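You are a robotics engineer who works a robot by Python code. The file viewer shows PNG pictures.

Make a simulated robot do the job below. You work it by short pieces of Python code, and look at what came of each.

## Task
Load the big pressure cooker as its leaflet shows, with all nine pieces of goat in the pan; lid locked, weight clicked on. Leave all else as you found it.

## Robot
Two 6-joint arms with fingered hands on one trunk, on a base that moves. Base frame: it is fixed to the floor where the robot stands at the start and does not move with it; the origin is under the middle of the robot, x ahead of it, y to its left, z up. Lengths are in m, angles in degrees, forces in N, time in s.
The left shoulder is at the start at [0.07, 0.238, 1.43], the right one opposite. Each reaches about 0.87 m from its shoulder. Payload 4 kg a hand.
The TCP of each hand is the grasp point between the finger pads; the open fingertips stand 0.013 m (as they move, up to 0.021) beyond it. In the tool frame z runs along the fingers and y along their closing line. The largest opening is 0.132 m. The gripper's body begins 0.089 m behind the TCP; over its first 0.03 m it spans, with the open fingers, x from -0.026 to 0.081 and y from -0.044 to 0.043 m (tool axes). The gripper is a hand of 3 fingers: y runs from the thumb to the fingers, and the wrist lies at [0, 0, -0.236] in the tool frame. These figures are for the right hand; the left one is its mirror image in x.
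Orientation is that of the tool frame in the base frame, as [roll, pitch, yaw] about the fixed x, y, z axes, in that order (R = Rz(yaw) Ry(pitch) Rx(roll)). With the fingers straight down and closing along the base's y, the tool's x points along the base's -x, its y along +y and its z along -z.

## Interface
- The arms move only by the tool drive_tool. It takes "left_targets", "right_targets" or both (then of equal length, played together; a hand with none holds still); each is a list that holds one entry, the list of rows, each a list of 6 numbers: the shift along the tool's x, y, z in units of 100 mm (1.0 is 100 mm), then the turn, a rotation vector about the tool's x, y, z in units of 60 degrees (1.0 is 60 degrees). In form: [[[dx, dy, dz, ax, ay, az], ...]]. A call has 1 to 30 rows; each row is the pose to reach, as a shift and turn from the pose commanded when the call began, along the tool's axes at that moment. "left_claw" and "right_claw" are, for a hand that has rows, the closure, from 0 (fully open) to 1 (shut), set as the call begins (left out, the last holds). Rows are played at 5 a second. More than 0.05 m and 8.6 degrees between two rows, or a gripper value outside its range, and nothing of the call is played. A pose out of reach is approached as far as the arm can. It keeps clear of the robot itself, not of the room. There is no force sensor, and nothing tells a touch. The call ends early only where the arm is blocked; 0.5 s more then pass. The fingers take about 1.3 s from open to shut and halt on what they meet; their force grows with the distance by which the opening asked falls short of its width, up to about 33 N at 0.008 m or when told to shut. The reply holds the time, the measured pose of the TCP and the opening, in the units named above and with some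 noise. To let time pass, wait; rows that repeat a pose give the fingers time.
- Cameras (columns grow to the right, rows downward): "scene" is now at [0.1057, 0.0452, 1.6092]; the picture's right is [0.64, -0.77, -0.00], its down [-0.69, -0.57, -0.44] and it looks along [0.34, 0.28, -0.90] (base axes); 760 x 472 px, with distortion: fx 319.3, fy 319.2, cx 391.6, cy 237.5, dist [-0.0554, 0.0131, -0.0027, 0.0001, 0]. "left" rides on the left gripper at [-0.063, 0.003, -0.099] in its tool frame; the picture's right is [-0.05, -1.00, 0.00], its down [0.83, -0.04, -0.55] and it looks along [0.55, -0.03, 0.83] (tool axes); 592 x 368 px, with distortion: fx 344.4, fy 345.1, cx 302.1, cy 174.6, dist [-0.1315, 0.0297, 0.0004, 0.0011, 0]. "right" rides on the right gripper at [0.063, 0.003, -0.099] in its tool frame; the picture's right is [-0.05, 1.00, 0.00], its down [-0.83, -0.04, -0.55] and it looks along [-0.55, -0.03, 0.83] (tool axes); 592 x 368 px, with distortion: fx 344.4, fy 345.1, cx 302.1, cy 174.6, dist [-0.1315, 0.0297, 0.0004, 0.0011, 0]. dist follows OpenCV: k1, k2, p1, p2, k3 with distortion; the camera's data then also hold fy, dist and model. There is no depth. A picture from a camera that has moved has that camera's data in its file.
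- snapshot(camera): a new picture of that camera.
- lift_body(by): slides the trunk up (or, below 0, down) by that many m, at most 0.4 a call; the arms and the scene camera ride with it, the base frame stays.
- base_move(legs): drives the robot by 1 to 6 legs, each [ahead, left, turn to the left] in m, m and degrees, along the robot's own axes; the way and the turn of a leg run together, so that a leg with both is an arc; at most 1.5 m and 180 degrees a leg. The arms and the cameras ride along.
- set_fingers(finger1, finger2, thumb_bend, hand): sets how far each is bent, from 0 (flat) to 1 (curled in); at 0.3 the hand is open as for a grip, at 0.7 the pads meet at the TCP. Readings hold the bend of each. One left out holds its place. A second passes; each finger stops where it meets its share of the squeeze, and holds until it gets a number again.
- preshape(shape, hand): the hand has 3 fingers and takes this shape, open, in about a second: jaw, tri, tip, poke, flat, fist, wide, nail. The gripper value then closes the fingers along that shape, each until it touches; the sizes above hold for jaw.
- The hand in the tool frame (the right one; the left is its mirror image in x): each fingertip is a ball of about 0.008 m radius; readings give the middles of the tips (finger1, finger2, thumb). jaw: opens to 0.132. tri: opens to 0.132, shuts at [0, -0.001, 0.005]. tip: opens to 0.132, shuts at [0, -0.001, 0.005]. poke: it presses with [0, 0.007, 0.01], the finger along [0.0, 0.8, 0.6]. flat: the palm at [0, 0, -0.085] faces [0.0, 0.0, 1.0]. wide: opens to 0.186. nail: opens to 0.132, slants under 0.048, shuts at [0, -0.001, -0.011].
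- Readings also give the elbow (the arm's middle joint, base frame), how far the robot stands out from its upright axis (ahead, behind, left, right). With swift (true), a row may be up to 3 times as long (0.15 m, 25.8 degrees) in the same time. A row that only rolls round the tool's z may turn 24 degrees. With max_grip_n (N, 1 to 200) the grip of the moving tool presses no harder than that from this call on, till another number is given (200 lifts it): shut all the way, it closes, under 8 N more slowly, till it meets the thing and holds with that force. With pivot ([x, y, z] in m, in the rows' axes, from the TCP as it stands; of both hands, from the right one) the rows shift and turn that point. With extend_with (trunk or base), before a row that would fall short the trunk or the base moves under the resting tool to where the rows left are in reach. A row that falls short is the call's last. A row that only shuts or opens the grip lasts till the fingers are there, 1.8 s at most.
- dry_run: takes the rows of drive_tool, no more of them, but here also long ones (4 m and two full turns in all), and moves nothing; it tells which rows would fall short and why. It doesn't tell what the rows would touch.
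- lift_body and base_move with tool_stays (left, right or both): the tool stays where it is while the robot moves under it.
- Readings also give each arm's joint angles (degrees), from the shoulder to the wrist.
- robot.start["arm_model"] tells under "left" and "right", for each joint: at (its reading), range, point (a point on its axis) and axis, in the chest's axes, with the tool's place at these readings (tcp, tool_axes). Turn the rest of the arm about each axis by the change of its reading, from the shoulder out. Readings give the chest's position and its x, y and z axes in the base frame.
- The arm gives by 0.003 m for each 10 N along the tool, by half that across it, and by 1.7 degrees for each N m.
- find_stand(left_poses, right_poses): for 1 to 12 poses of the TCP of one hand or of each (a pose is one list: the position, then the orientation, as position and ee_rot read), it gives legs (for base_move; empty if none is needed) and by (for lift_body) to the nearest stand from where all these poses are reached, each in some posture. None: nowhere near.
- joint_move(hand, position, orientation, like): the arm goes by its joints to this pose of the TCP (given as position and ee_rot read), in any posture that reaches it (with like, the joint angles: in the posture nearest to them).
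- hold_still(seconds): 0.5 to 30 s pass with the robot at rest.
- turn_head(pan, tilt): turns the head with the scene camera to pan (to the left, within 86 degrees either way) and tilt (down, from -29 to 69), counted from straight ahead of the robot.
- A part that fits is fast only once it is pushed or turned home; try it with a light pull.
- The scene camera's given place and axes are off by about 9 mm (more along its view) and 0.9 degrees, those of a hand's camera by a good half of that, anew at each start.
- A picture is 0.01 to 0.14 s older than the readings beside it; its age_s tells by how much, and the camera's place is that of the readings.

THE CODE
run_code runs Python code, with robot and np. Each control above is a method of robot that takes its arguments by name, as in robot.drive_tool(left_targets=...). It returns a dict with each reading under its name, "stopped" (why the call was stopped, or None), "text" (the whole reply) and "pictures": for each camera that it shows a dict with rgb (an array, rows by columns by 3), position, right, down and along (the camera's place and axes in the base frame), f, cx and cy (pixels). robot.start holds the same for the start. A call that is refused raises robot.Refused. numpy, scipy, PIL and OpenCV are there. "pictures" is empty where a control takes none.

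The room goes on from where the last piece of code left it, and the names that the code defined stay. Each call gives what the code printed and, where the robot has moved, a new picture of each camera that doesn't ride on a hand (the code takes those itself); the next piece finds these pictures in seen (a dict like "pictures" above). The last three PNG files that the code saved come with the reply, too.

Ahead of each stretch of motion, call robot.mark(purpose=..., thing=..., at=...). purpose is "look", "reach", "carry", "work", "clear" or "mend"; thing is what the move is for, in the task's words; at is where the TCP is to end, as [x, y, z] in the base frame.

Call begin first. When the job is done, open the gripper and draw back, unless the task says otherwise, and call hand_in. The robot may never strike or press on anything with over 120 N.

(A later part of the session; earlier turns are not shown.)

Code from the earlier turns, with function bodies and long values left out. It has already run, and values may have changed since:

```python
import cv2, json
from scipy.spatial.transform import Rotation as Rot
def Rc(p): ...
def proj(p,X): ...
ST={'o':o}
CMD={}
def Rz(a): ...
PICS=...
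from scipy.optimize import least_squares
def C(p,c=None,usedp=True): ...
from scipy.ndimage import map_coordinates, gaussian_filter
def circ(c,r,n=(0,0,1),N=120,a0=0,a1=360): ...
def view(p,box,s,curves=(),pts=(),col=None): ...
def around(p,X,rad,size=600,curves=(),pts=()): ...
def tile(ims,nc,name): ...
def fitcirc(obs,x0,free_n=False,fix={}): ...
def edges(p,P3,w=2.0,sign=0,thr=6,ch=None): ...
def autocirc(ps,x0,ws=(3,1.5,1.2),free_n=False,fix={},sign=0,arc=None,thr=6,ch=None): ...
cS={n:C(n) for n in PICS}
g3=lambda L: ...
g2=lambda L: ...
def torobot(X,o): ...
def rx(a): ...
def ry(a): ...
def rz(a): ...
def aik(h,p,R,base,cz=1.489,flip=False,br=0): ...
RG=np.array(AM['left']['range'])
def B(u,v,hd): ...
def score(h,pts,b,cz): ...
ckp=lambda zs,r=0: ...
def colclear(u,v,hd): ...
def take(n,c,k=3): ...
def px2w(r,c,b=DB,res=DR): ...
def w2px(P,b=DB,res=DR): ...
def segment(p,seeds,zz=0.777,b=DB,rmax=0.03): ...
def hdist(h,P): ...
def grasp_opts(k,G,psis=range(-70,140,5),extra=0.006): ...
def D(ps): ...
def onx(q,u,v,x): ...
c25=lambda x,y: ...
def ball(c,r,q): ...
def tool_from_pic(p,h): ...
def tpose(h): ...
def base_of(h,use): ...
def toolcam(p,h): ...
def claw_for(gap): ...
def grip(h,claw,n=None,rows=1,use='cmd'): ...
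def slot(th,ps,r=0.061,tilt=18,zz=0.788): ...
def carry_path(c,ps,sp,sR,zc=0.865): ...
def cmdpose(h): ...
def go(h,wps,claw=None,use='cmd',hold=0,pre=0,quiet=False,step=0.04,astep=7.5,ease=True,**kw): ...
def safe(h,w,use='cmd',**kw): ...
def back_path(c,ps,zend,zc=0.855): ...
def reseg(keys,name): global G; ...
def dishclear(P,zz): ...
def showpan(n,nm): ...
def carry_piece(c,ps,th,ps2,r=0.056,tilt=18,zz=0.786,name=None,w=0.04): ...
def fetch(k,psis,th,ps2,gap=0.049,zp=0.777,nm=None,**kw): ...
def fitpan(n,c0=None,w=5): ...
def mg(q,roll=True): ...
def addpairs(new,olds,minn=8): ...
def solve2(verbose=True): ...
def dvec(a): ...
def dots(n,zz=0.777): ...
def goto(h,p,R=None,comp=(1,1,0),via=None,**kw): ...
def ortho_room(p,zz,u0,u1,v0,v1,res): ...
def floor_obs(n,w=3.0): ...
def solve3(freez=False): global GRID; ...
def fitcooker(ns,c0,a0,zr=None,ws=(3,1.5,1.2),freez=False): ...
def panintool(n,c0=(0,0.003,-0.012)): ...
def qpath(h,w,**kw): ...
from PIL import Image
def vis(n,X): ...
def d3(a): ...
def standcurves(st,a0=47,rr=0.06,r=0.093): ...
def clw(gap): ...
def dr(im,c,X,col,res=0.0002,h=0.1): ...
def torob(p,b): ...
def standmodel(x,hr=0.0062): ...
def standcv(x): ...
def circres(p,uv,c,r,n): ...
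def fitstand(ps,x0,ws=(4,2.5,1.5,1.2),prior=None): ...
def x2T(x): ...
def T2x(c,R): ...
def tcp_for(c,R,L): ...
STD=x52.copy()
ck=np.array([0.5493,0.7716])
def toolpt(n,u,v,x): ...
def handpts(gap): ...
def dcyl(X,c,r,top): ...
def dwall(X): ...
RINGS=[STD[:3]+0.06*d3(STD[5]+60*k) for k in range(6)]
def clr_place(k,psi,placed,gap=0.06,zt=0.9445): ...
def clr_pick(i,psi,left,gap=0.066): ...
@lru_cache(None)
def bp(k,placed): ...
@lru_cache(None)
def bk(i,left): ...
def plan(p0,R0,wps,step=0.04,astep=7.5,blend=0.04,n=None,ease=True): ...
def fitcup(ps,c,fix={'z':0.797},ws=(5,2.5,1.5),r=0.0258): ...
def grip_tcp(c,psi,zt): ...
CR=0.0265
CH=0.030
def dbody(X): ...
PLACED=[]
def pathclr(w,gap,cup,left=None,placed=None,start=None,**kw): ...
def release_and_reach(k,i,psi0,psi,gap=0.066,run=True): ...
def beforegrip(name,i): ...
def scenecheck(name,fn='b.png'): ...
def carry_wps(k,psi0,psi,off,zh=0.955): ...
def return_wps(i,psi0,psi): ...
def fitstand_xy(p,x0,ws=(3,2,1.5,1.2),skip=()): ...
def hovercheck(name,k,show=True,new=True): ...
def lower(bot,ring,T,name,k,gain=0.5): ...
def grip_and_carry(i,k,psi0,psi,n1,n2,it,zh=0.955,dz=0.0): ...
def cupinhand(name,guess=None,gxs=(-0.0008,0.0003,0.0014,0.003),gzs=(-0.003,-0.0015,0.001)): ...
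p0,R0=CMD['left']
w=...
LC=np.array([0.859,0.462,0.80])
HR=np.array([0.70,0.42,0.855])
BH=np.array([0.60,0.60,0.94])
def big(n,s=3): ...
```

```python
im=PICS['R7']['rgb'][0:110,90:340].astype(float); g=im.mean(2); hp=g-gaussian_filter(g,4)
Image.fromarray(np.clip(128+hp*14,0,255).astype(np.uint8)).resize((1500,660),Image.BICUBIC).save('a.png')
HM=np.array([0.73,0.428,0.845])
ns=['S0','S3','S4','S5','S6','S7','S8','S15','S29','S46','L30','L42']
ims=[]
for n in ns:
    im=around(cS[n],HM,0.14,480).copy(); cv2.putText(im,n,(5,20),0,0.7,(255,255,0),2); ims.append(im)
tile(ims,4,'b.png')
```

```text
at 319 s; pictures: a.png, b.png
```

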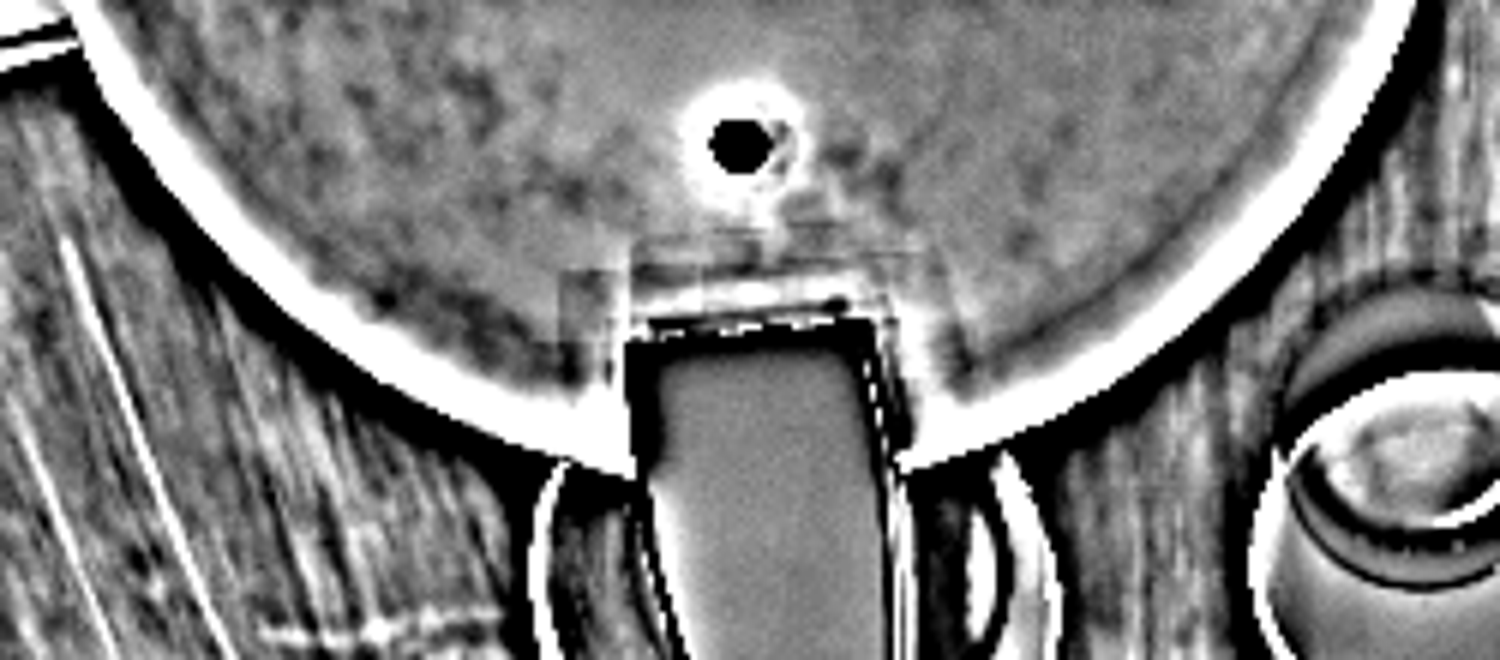

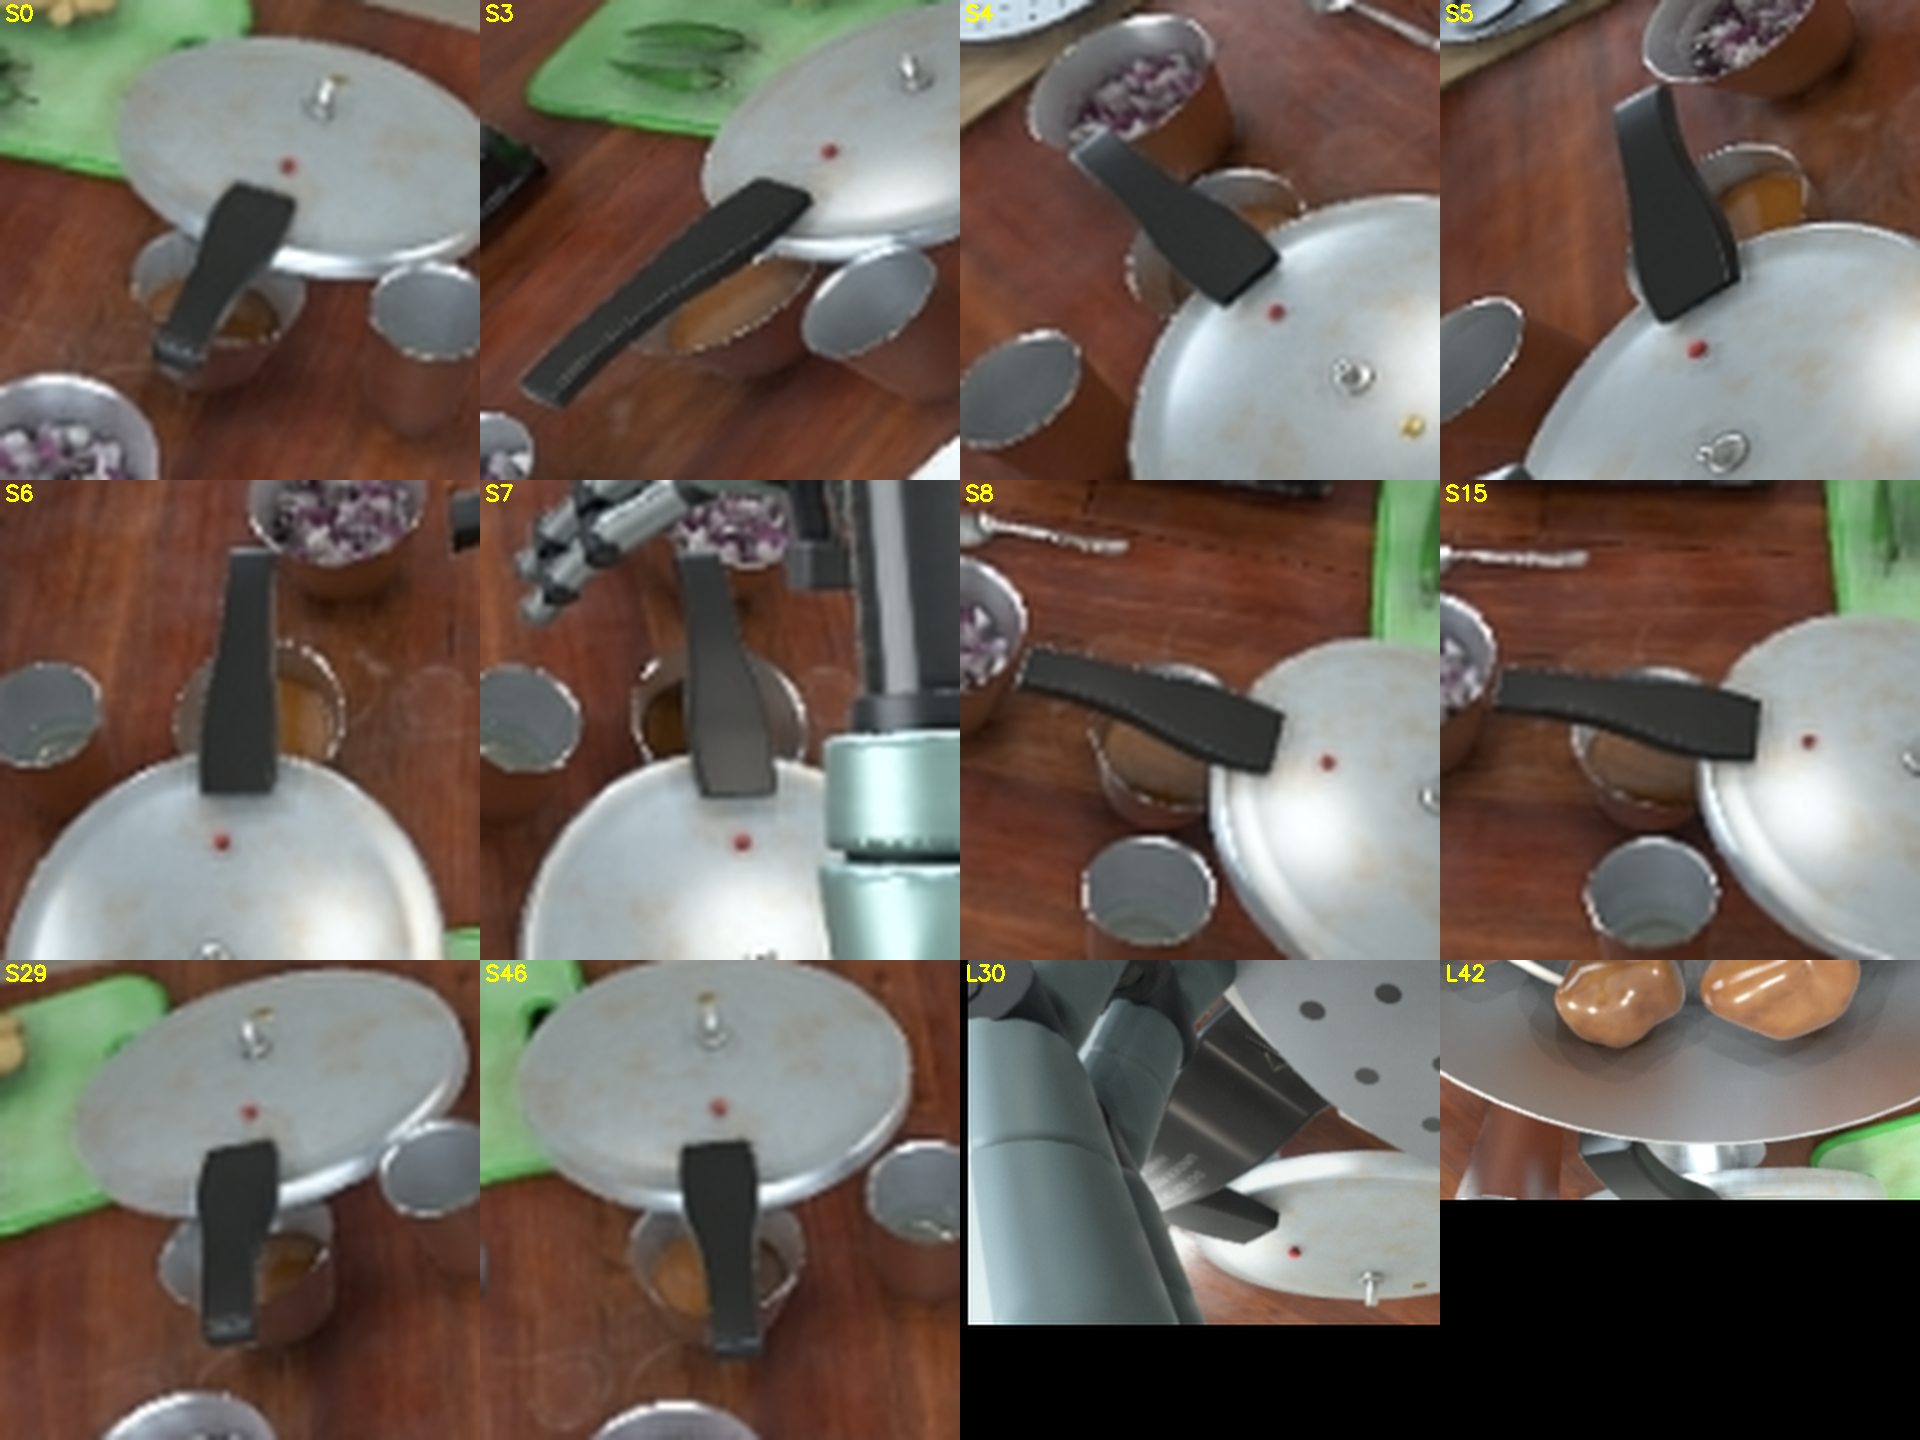

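```python
from scipy.spatial import ConvexHull
def lidframe(x):
    R=Rot.from_rotvec([x[3],x[4],0]).as_matrix()@Rz(x[5]); return np.array(x[:3]),R
def outline(p,c,R,prof,N=180):
    """silhouette points of a convex body of revolution: returns (profile index, angle)"""
    a=np.linspace(0,2*np.pi,N,endpoint=False); P=[];I=[]
    for j,(r,zz) in enumerate(prof):
        P.append(c+np.c_[r*np.cos(a),r*np.sin(a),np.full(N,zz)]@R.T); I+= [(j,t) for t in a]
    P=np.vstack(P); Xc=(P-p['position'])@Rc(p); ok=Xc[:,2]>0.02; idx=np.where(ok)[0]
    h=ConvexHull(Xc[ok,:2]/Xc[ok,2:]).vertices; h=idx[h]
    return P[h],[I[i] for i in h],Xc[h,:2]/Xc[h,2:]
def lidprof(Rr,H,f=0.005): return [(Rr,0),(Rr,H-f),(Rr-f*0.3,H-f*0.3),(Rr-f,H)]
def sil_edges(p,c,R,prof,w,thr=18,skipdeg=14,mask=None):
    P,I,nx=outline(p,c,R,prof); im=p['rgb'].astype(float); Hh,W=im.shape[:2]; out=[]; ts=np.arange(-w-.5,w+.51,0.1); cen=proj(p,c)[0]
    for X,(j,t),q in zip(P,I,nx):
        if q@q>1.6 or abs((np.degrees(t)+180)%360-180)<skipdeg: continue
        u=proj(p,X)[0]
        if not(w+3<u[0]<W-w-4 and w+3<u[1]<Hh-w-4): continue
        tg=proj(p,X+R@np.array([-np.sin(t),np.cos(t),0])*0.001)[0]-u; tg/=np.linalg.norm(tg); n_=np.array([tg[1],-tg[0]]); n_*=np.sign(n_@(u-cen))
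        qq=u+ts[:,None]*n_; pr=np.array([map_coordinates(im[...,k],[qq[:,1],qq[:,0]],order=1) for k in range(3)])
        g=gaussian_filter(pr[2,:-10]-pr[2,10:],2); i=g.argmax(); ins=pr[:,max(0,i-10):i+1].mean(1)
        if g[i]>thr and 0<i<len(g)-1 and abs(ins[0]-ins[2])<22: out.append((j,u+ts[i+5]*n_))
    return out
def fitlid(ns,x0,shape,ws=(4,2,1.3),freeshape=False,freetilt=True,offs=False,prior=None):
    x=np.array(x0,float); sh=np.array(shape,float)
    for w in ws:
        c,R=lidframe(x); obs=[]
        for vi,n in enumerate(ns):
            p=cS[n]; e=sil_edges(p,c,R,lidprof(*sh),w*(1 if n[0]!='S' else 0.7))
            for j in range(4):
                uv=np.array([u for jj,u in e if jj==j])
                if len(uv): obs.append((vi,p,j,uv))
        def f(y):
            xx=np.r_[y[:3],y[3:5] if freetilt else x0[3:5],x[5]]; c,R=lidframe(xx); pr=lidprof(*(y[5:7] if freeshape else sh)); res=[]
            for vi,p,j,uv in obs:
                d=y[7+3*vi:10+3*vi] if offs else 0
                res.append(circres(p,uv,c+d+R[:,2]*pr[j][1],pr[j][0],R[:,2]))
            if offs: res.append(y[7:]/0.0007)
            res.append((y[:7]-y0[:7])*(np.array([20,20,20,1,1,20,20]) if prior is None else prior)); return np.concatenate(res)
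        y0=np.r_[x0[:5],shape,np.zeros(3*len(ns) if offs else 0)]; ys=y0.copy(); ys[:5]=x[:5]; ys[5:7]=sh
        s=least_squares(f,ys,loss='cauchy',f_scale=0.5,x_scale=np.r_[[.001]*3,.01,.01,[.001]*(len(ys)-5)]); x[:3]=s.x[:3]
        if freetilt: x[3:5]=s.x[3:5]
        if freeshape: sh=s.x[5:7]
    return x,sh,np.median(abs(s.fun)).round(2),len(s.fun)
tl=np.radians(12); ax=np.cross([0,0,1],d3(15))
x0=np.r_[0.857,0.461,0.787,ax[:2]*tl,195]
LV=['R7','R8','L72','L73','L30','L45','L33','S0','S3','S4','S5','S6','S8','S15','S29','S35','S46']
LX,LS,m,N=fitlid(LV,x0,(0.1275,0.02),ws=(6,4,2,1.3),freeshape=True,offs=True); print(LX,np.degrees(np.hypot(*LX[3:5])),LS,m,N)
def lidcv(x,sh=None):
    sh=LS if sh is None else sh; c,R=lidframe(x); pr=lidprof(*sh)
    return [circ(c,pr[0][0],R[:,2]),circ(c+R[:,2]*pr[2][1],pr[2][0],R[:,2])]
ims=[]
for n in ['R7','R8','L72','L30','L45','L33','S3','S46']:
    im=around(cS[n],LX[:3]+[-0.01,0,0.01],0.16,480,lidcv(LX)).copy(); cv2.putText(im,n,(5,20),0,0.7,(255,255,0),2); ims.append(im)
tile(ims,4,'a.png')
```

```text
[  0.8574   0.4637   0.7908  -0.0353   0.2405 195.    ] 13.929747419822219 [0.1267 0.017 ] 0.13 1640
at 319 s; pictures: a.png
```

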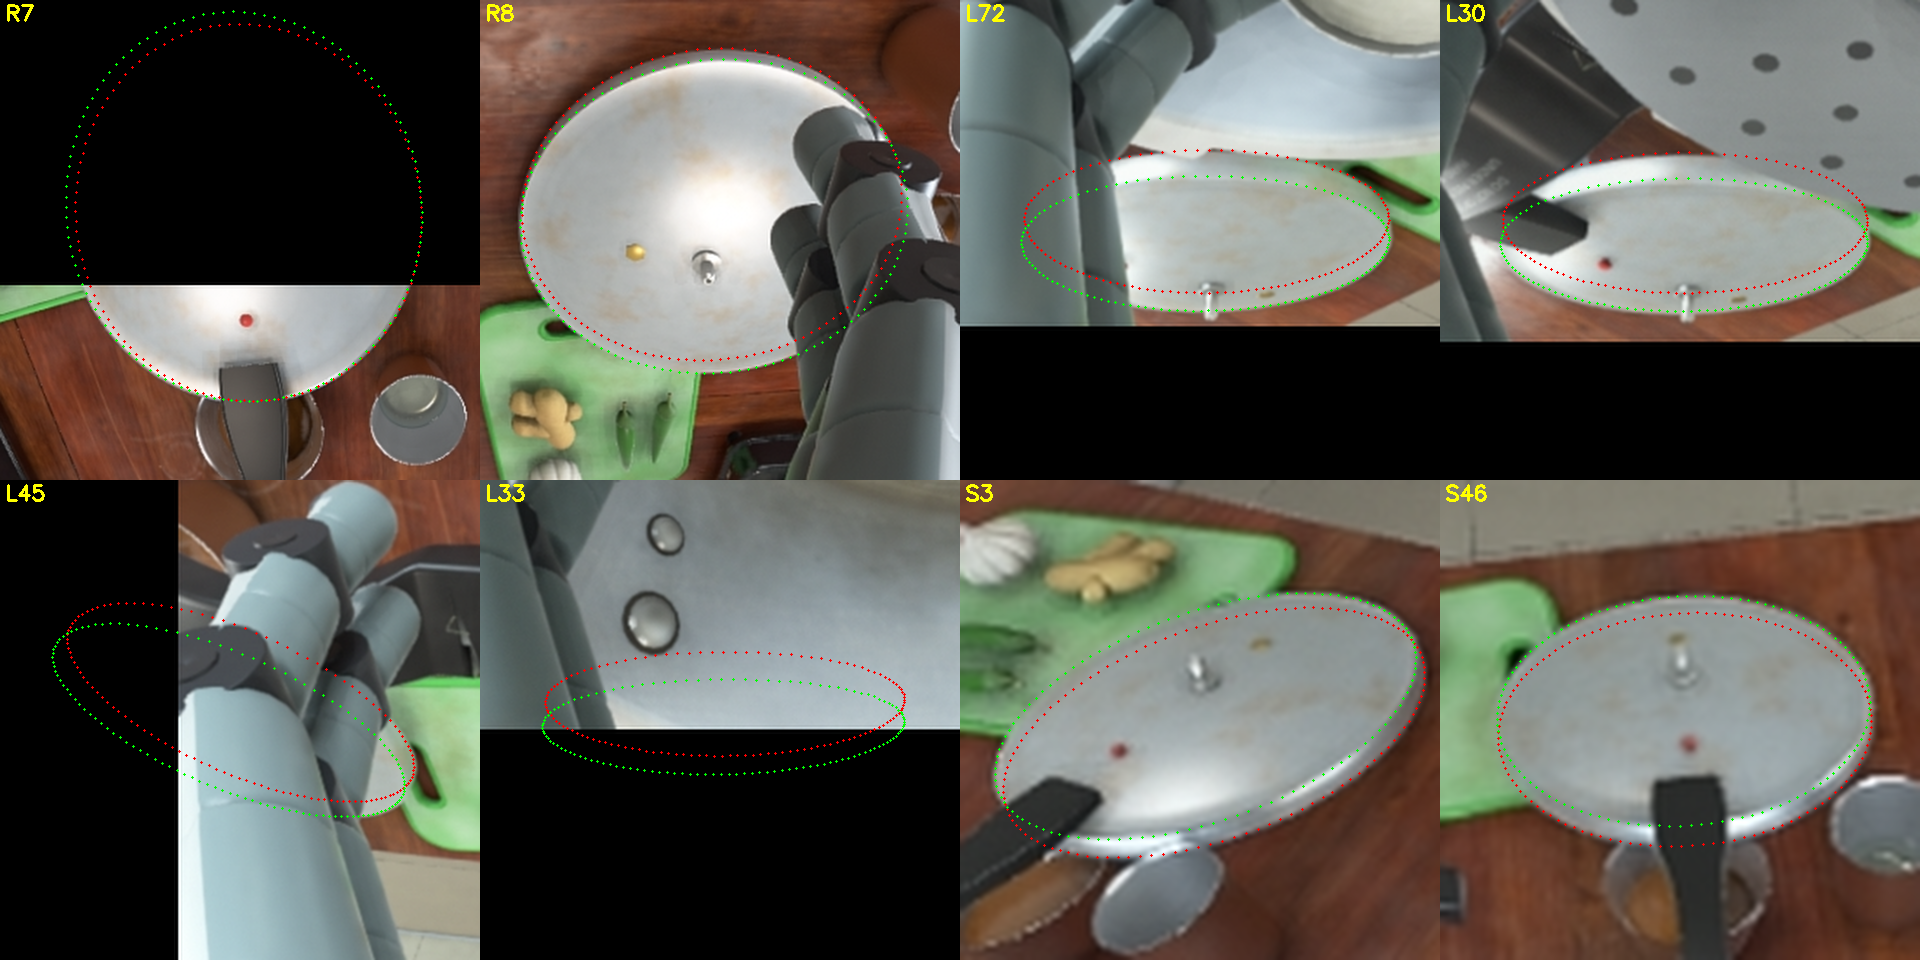

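```python
c,R=lidframe(LX)
xs=np.arange(0.07,0.28,0.001); ys=np.arange(-0.04,0.0401,0.001); zs=np.arange(-0.03,0.06,0.001)
G=np.stack(np.meshgrid(xs,ys,zs,indexing='ij'),-1).reshape(-1,3); Wd=c+G@R.T
HV=['R7','S0','S2','S3','S4','S5','S6','S7','S8','S15','S29','S35','S46']
cnt=np.zeros(len(G))
for n in HV:
    p=cS[n]; im=p['rgb'].astype(float); uv=proj(p,Wd)
    v=np.array([map_coordinates(im[...,k],[uv[:,1],uv[:,0]],order=1,cval=50) for k in range(3)])
    m=((v[0]-v[2])<20)&(v.max(0)<(125 if n in('R7','S7') else 110)); cnt+=m
V3=cnt.reshape(len(xs),len(ys),len(zs))
def showm(M,s=6):
    return cv2.resize(cv2.applyColorMap(np.clip((M-(len(HV)-4))*63,0,255).astype(np.uint8),cv2.COLORMAP_INFERNO)[...,::-1],None,fx=s,fy=s,interpolation=cv2.INTER_NEAREST).copy()
side=showm(V3.max(1).T[::-1]); top=showm(V3.max(2).T[::-1]); 
for im,vals in ((side,zs),(top,ys)):
    for i,x in enumerate(xs):
        if round(x*1000)%20==0: cv2.line(im,(i*6,0),(i*6,im.shape[0]),(0,160,255),1); cv2.putText(im,'%d'%round(x*1000),(i*6+2,12),0,0.45,(0,255,255),1)
    for j,zv in enumerate(vals[::-1]):
        if round(zv*1000)%10==0: cv2.line(im,(0,j*6+3),(im.shape[1],j*6+3),(0,160,255),1); cv2.putText(im,'%d'%round(zv*1000),(2,j*6),0,0.45,(0,255,255),1)
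Image.fromarray(np.vstack([side,top])).save('a.png')
print('katori',autocirc([cS[n] for n in ('R7','S6','S7','S8','S46','S29')],(0.715,0.425,0.818,0.05),ws=(4,2,1.5),sign=-1,ch=2,thr=10))
print('tumbler',autocirc([cS[n] for n in ('R7','S6','S7','S8','S46','S29','S3')],(0.765,0.295,0.845,0.035),ws=(5,3,1.5),sign=-1,ch=2,thr=10))
print('onion',autocirc([cS[n] for n in ('R7','S6','S4','S8','S46','S29','S3')],(0.55,0.40,0.82,0.055),ws=(5,3,1.5),sign=-1,ch=2,thr=10))
```

```text
katori (array([0.712 , 0.4301, 0.8247, 0.0525]), 0.37, 368)
tumbler (array([0.7573, 0.3114, 0.8443, 0.0366]), 0.22, 820)
onion (array([0.5472, 0.4074, 0.8205, 0.0485]), 0.5, 284)
at 319 s; pictures: a.png
```

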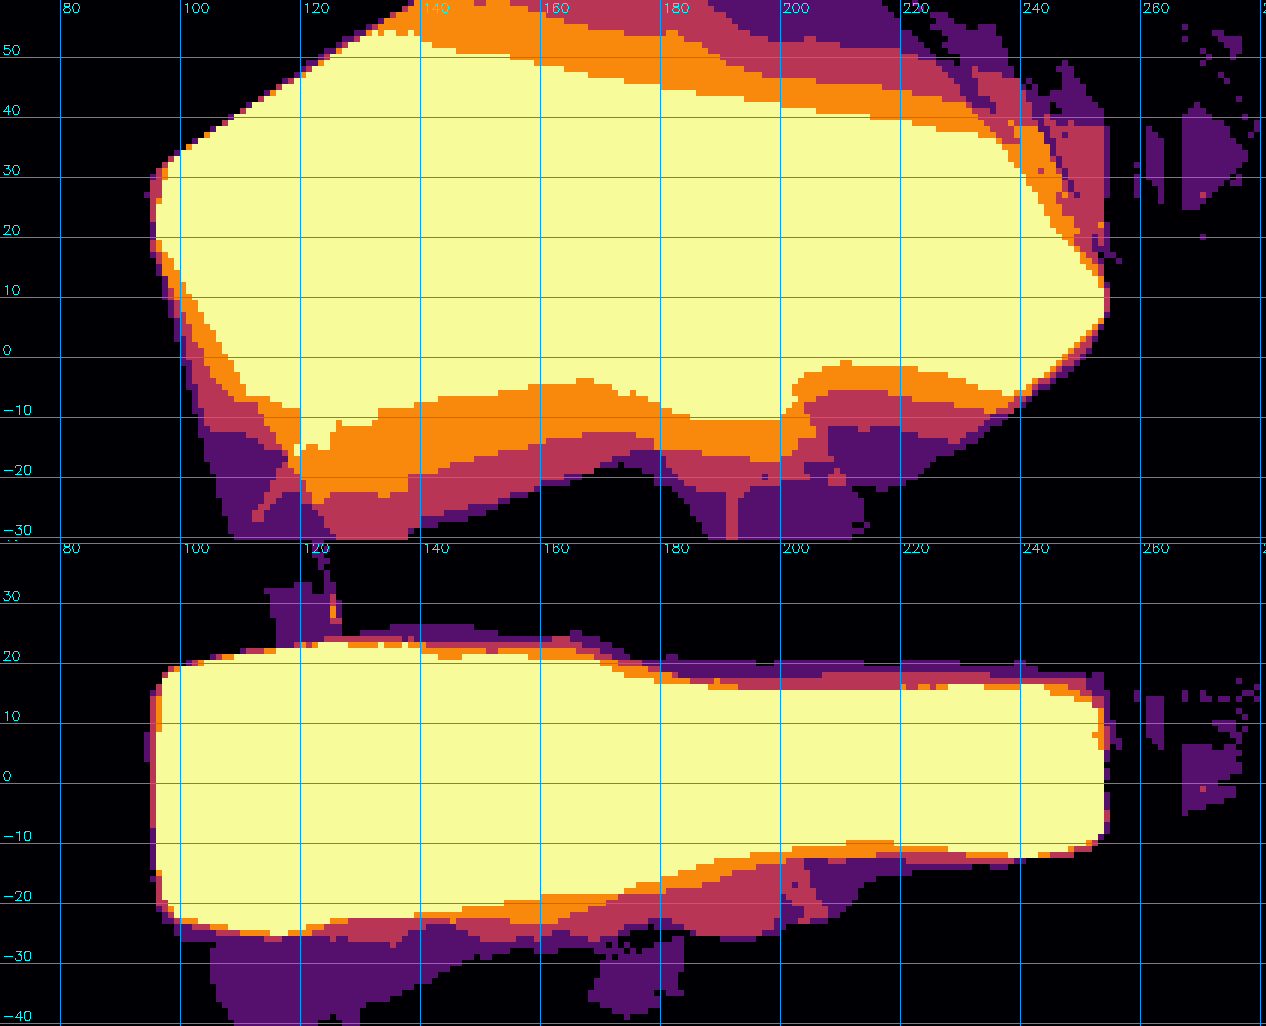

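```python
LX[5]=195.5
c,R=lidframe(LX)
hx=np.array([0.096,0.11,0.125,0.14,0.16,0.18,0.20,0.22,0.24,0.254])
hw=np.array([0.0205,0.022,0.023,0.0225,0.020,0.016,0.0135,0.013,0.0135,0.0135])
ht=np.array([0.031,0.032,0.032,0.032,0.031,0.030,0.028,0.025,0.021,0.017])
hb=ht-0.013
def handlecv(x,hw=hw,ht=ht,hb=hb,n=60):
    c,R=lidframe(x); s=np.linspace(hx[0],hx[-1],n); w_=np.interp(s,hx,hw); t=np.interp(s,hx,ht); b=np.interp(s,hx,hb)
    return [c+np.vstack([np.c_[s,w_,t],np.c_[s,-w_,t]])@R.T,c+np.vstack([np.c_[s,w_,b],np.c_[s,-w_,b]])@R.T]
HM=c+R@[0.175,0,0.02]
def gam(p): q=dict(p); q['rgb']=(255*(p['rgb']/255.)**0.6).astype(np.uint8); return q
ims=[]
for n in ['R7','S3','S8','S0','L30','L42']:
    im=around(gam(cS[n]),HM,0.095,640,handlecv(LX)).copy(); cv2.putText(im,n,(5,20),0,0.7,(255,255,0),2); ims.append(im)
tile(ims,3,'a.png')
for n in PICS:
    if n[0]!='S' and n in cS:
        v=[vis(n,c+R@[s,0,0.02]) for s in (0.11,0.18,0.25)]
        if any(v): print(n,[x and x[0] for x in v],cS[n]['position'].round(2))
```

```text
R7 [np.float64(0.36), np.float64(0.39), np.float64(0.41)] [0.89 0.38 1.2 ]
R8 [np.float64(0.37), None, None] [1.07 0.27 1.12]
L30 [np.float64(0.42), np.float64(0.38), np.float64(0.33)] [0.48 0.77 1.09]
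L33 [np.float64(0.37), np.float64(0.32), None] [0.48 0.78 1.02]
L42 [None, np.float64(0.31), np.float64(0.26)] [0.38 0.44 1.01]
L43 [np.float64(0.4), None, None] [0.49 0.77 1.12]
L48 [np.float64(0.39), np.float64(0.34), np.float64(0.29)] [0.48 0.49 1.13]
L72 [np.float64(0.38), np.float64(0.33), None] [0.55 0.8  1.05]
L73 [np.float64(0.37), np.float64(0.32), None] [0.55 0.79 1.04]
at 319 s; pictures: a.png
```

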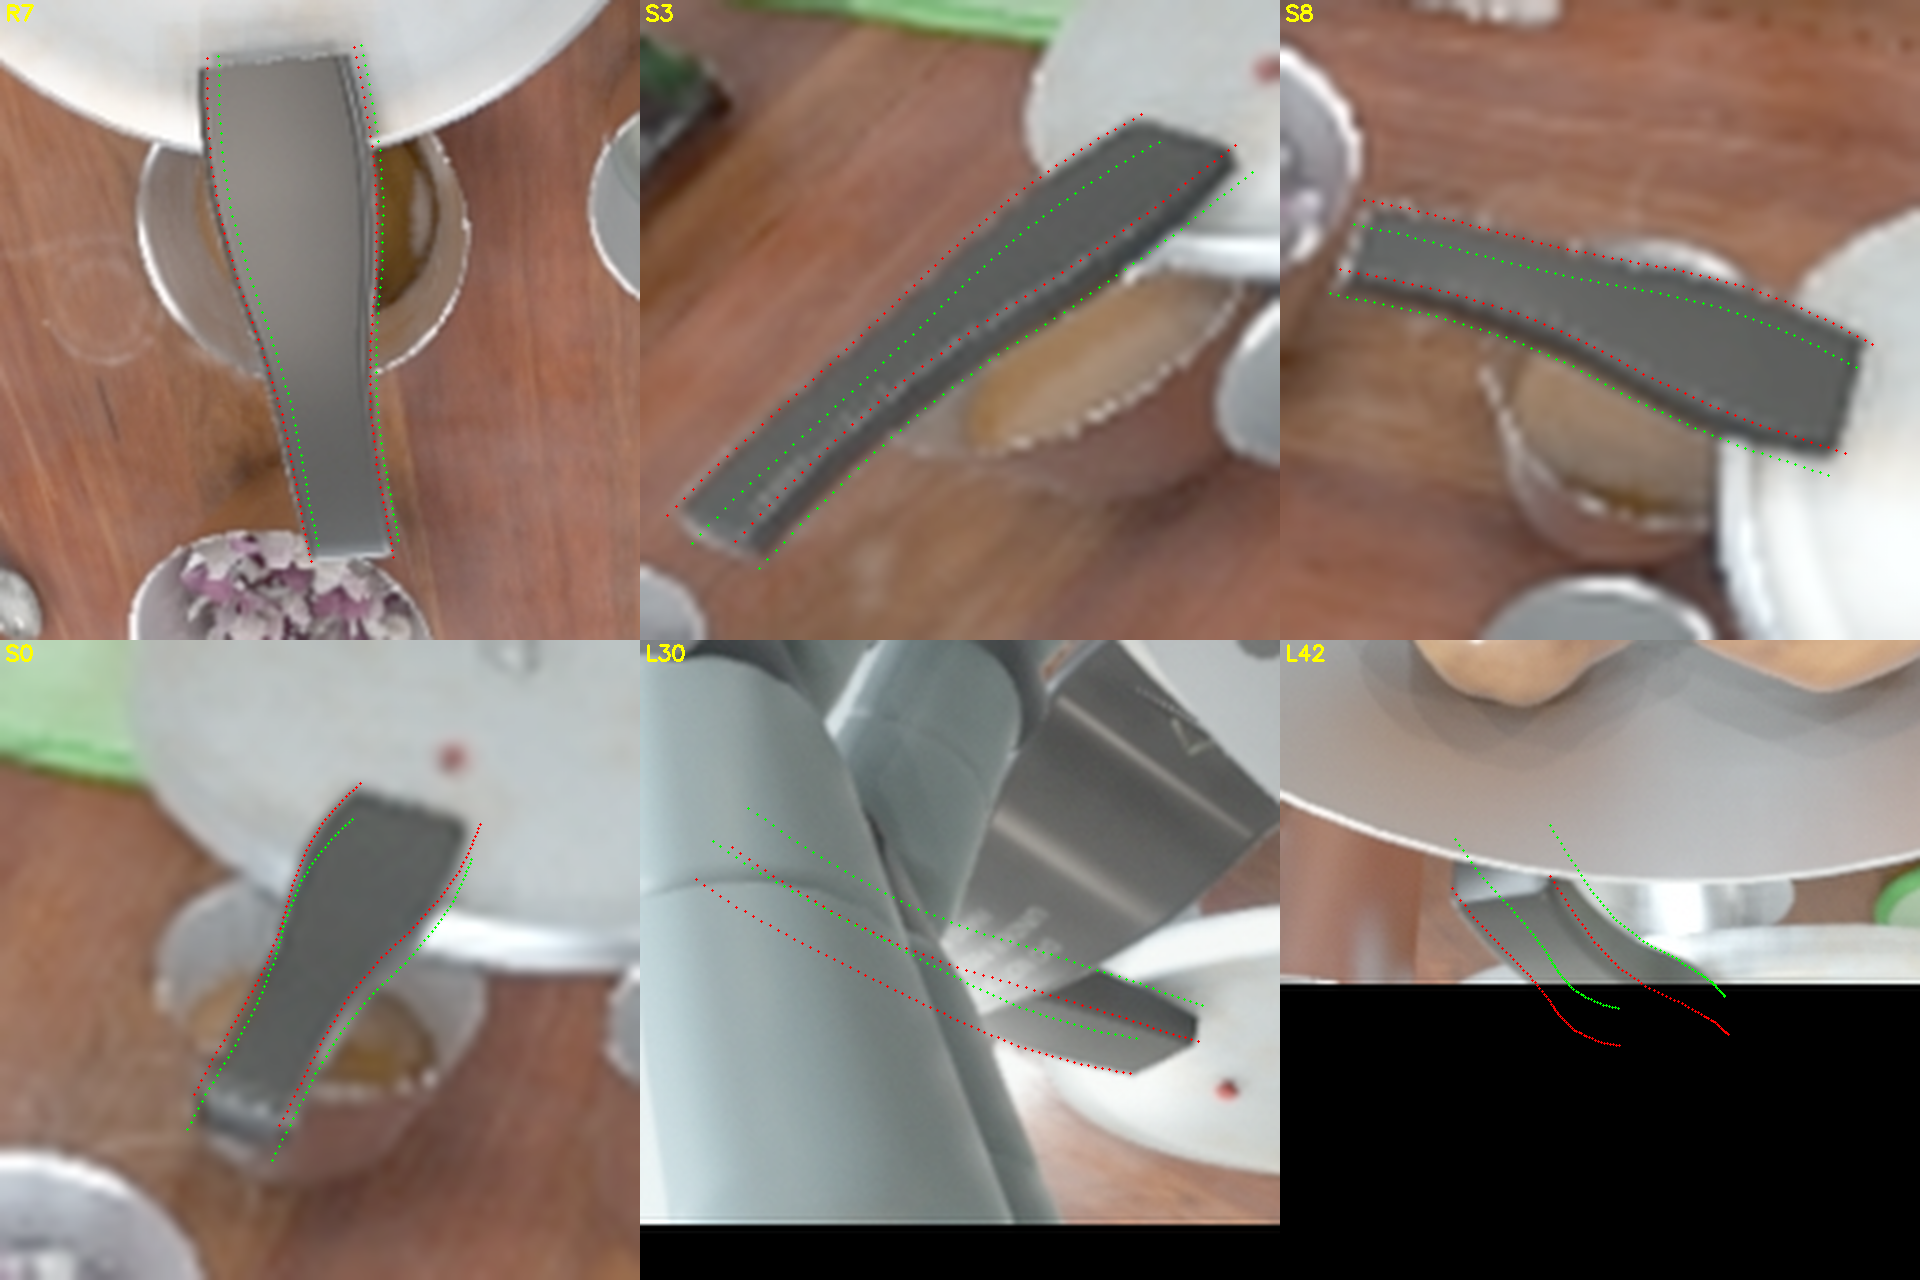

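```python
AL=15
def gripL(al=AL,px=0.142,pz=0.0255):
    a=np.radians(al); zt=np.array([-np.cos(a),0,-np.sin(a)]); xt=np.array([-np.sin(a),0,np.cos(a)]); Rg=np.c_[xt,np.cross(zt,xt),zt]
    return np.array([px,0,pz])-0.0045*zt,Rg
def tcpL(x,G=None):
    c,R=lidframe(x); g,Rg=G or gripL(); return c+R@g,R@Rg
ZS=0.945
def lidx(c,z,yaw): return np.r_[c[0],c[1],z,0,0,yaw]
keys=[LX,LX+[0,0,0.05,0,0,0],lidx([0.84,0.49],0.93,215),lidx([0.75,0.60],1.0,260),lidx([0.62,0.72],1.0,300),lidx(ck,0.985,317),lidx(ck,ZS,322),lidx(ck,ZS,302),lidx(ck,ZS,284)]
KP=[tcpL(x) for x in keys]
print(RG)
for p,R in KP: print(p.round(3),(p-0.236*R[:,2]).round(3))
res=[]
for u in (0.1,0.15,0.2,0.24):
  for v in np.arange(0.15,0.66,0.05):
    for hd in range(-10,61,10):
      for czz in (1.28,1.33,1.38,1.43,1.476):
        b=B(u,v,hd); m=min(mg(aik('right',p,R,b,czz)) for p,R in KP)
        if m>0: res.append((round(m,1),u,round(v,2),hd,czz))
res.sort(reverse=True)
for czz in (1.28,1.33,1.38,1.43,1.476):
    for u in (0.1,0.15,0.2,0.24): print([r for r in res if r[4]==czz and r[1]==u][:3])
```

```text
[[ -66.  170.]
 [ -23.  147.]
 [   0.    0.]
 [   2.  144.]
 [-164.  164.]
 [-115.  115.]
 [-172.  172.]]
[0.727 0.426 0.852] [0.528 0.368 0.965]
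[0.727 0.426 0.902] [0.528 0.368 1.015]
[0.72  0.406 0.957] [0.533 0.275 1.018]
[0.725 0.456 1.027] [0.685 0.231 1.088]
[0.693 0.593 1.027] [0.807 0.396 1.088]
[0.656 0.672 1.012] [0.823 0.516 1.073]
[0.665 0.681 0.972] [0.844 0.541 1.033]
[0.627 0.647 0.972] [0.748 0.454 1.033]
[0.585 0.63  0.972] [0.64  0.408 1.033]
[]
[]
[]
[]
[]
[]
[]
[]
[]
[]
[]
[]
[]
[]
[]
[]
[]
[]
[]
[]
at 319 s; pictures: none, as the robot has not moved
```

```python
b=B(0.2,0.35,28); print(np.round(b,3))
for czz in (1.33,):
  for p,R in KP:
    print([None if q is None else q.round(0).tolist() for q in (aik('right',p,R,b,czz),aik('right',p,R,b,czz,flip=True))])
o=ST['o']; print(o['right_joint angles']); T=tpose('right'); print(aik('right',*T,o['robot x, y, heading'],1.4756),aik('right',*T,o['robot x, y, heading'],1.4756,flip=True))
```

```text
[ 0.091  0.393 44.7  ]
[[-22.0, 19.0, 0.0, 104.0, -34.0, -37.0, 155.0], [-22.0, 19.0, 0.0, 104.0, 146.0, 37.0, -25.0]]
[[-23.0, 24.0, 0.0, 114.0, -27.0, -46.0, 151.0], [-23.0, 24.0, 0.0, 114.0, 153.0, 46.0, -29.0]]
[[-40.0, 50.0, 0.0, 117.0, -58.0, -30.0, -164.0], [-40.0, 50.0, 0.0, 117.0, 122.0, 30.0, 16.0]]
[None, None]
[[24.0, 33.0, 0.0, 65.0, 105.0, -90.0, 3.0], [24.0, 33.0, 0.0, 65.0, -75.0, 90.0, -177.0]]
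[[47.0, 19.0, 0.0, 34.0, 85.0, -105.0, -13.0], [47.0, 19.0, 0.0, 34.0, -95.0, 105.0, 167.0]]
[None, None]
[[20.0, 23.0, 0.0, 68.0, 96.0, -86.0, 1.0], [20.0, 23.0, 0.0, 68.0, -84.0, 86.0, -179.0]]
[[-3.0, 26.0, 0.0, 97.0, 97.0, -59.0, 14.0], [-3.0, 26.0, 0.0, 97.0, -83.0, 59.0, -166.0]]
[27.0, 0.7, 0.0, 90.7, 1.0, -114.7, -89.8]
[  27.5945    0.5438    0.       89.1064    0.5478 -113.7864  -89.9648] [  27.5945    0.5438    0.       89.1064 -179.4522  113.7864   90.0352]
at 319 s; pictures: none, as the robot has not moved
```

```python
def mgr(q):
    if q is None: return -99
    m=min(min(q[i]-RG[i,0],RG[i,1]-q[i]) for i in (0,4,5,6))
    return min(m,(q[3]-20)/1.5,RG[3,1]-q[3],(80-q[1]),2*(q[1]+5),abs(q[5])-12)
pg,Rg_=tcpL(LX)
PICK=[(pg-0.05*Rg_[:,2]+[0,0,0.03],Rg_),(pg,Rg_),tcpL(LX+[0,0,0.05,0,0,0])]
PLACE=[tcpL(x) for x in (lidx(ck,0.985,317),lidx(ck,ZS,321),lidx(ck,ZS,302),lidx(ck,ZS,285))]
res=[];resP=[]
for u in (0.1,0.15,0.2,0.24):
  for v in np.arange(0.1,0.71,0.05):
    for hd in range(-10,91,10):
      for czz in (1.18,1.23,1.28,1.33,1.38,1.43,1.476):
        b=B(u,v,hd); m2=min(mgr(aik('right',p,R,b,czz)) for p,R in PLACE)
        if m2<0: continue
        m1=min(mgr(aik('right',p,R,b,czz)) for p,R in PICK)
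        res.append((round(float(min(m1,m2)),1),u,round(float(v),2),hd,czz)); resP.append((round(float(m2),1),u,round(float(v),2),hd,czz))
res.sort(reverse=True); resP.sort(reverse=True)
for czz in (1.18,1.23,1.28,1.33,1.38,1.43,1.476):
    for u in (0.1,0.15,0.2,0.24): print([r for r in res if r[4]==czz and r[1]==u][:2],'|',[r for r in resP if r[4]==czz and r[1]==u][:2])
```

```text
[] | []
[(-6.0, 0.15, 0.2, 50, 1.18), (-6.1, 0.15, 0.1, 60, 1.18)] | [(9.6, 0.15, 0.2, 50, 1.18), (5.3, 0.15, 0.3, 40, 1.18)]
[(2.6, 0.2, 0.2, 40, 1.18), (1.6, 0.2, 0.15, 50, 1.18)] | [(20.2, 0.2, 0.15, 50, 1.18), (14.5, 0.2, 0.2, 40, 1.18)]
[(0.3, 0.24, 0.4, 10, 1.18), (-1.2, 0.24, 0.35, 20, 1.18)] | [(24.2, 0.24, 0.1, 50, 1.18), (18.9, 0.24, 0.15, 40, 1.18)]
[] | []
[] | []
[(9.2, 0.2, 0.2, 40, 1.23), (8.2, 0.2, 0.15, 50, 1.23)] | [(16.9, 0.2, 0.15, 50, 1.23), (13.3, 0.2, 0.25, 40, 1.23)]
[(4.9, 0.24, 0.1, 60, 1.23), (4.7, 0.24, 0.35, 20, 1.23)] | [(23.9, 0.24, 0.15, 50, 1.23), (21.9, 0.24, 0.1, 50, 1.23)]
[] | []
[] | []
[(8.6, 0.2, 0.25, 40, 1.28), (8.0, 0.2, 0.15, 50, 1.28)] | [(15.7, 0.2, 0.2, 50, 1.28), (11.5, 0.2, 0.3, 40, 1.28)]
[(10.9, 0.24, 0.3, 30, 1.28), (9.4, 0.24, 0.25, 40, 1.28)] | [(22.6, 0.24, 0.15, 50, 1.28), (18.0, 0.24, 0.2, 40, 1.28)]
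[] | []
[] | []
[(4.0, 0.2, 0.4, 40, 1.33), (-1.3, 0.2, 0.2, 50, 1.33)] | [(11.3, 0.2, 0.25, 50, 1.33), (5.6, 0.2, 0.35, 40, 1.33)]
[(9.3, 0.24, 0.35, 30, 1.33), (8.1, 0.24, 0.25, 40, 1.33)] | [(17.7, 0.24, 0.2, 50, 1.33), (15.7, 0.24, 0.3, 40, 1.33)]
[] | []
[] | []
[(2.7, 0.2, 0.15, 70, 1.38), (2.1, 0.2, 0.3, 60, 1.38)] | [(2.7, 0.2, 0.15, 70, 1.38), (2.1, 0.2, 0.3, 60, 1.38)]
[(10.2, 0.24, 0.4, 40, 1.38), (3.9, 0.24, 0.3, 50, 1.38)] | [(15.4, 0.24, 0.3, 50, 1.38), (14.7, 0.24, 0.25, 50, 1.38)]
[] | []
[] | []
[] | []
[(3.6, 0.24, 0.35, 50, 1.43), (2.9, 0.24, 0.25, 60, 1.43)] | [(3.6, 0.24, 0.35, 50, 1.43), (2.9, 0.24, 0.25, 60, 1.43)]
[] | []
[] | []
[] | []
[] | []
at 319 s; pictures: none, as the robot has not moved
```

```python
c,R=lidframe(LX)
def ventcv(x,z0=0.028,z1=0.033,z2=0.052,r=0.004,rn=0.009):
    c,R=lidframe(x); n=R[:,2]
    return [circ(c+n*z0,rn,n,N=14),circ(c+n*z1,rn,n,N=14),circ(c+n*z2,r,n,N=10)]
ims=[]
for n in ['L30','L72','L73','L48','L49','R8']:
    ims.append(around(cS[n],c+R[:,2]*0.04,0.025,450,ventcv(LX)))
for n in ['L30','L72','L73','L48','L49','R8']:
    ims.append(around(cS[n],c+R[:,2]*0.04,0.025,450))
tile(ims[:3]+ims[6:9]+ims[3:6]+ims[9:],3,'a.png')
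```

```text
at 319 s; pictures: a.png
```

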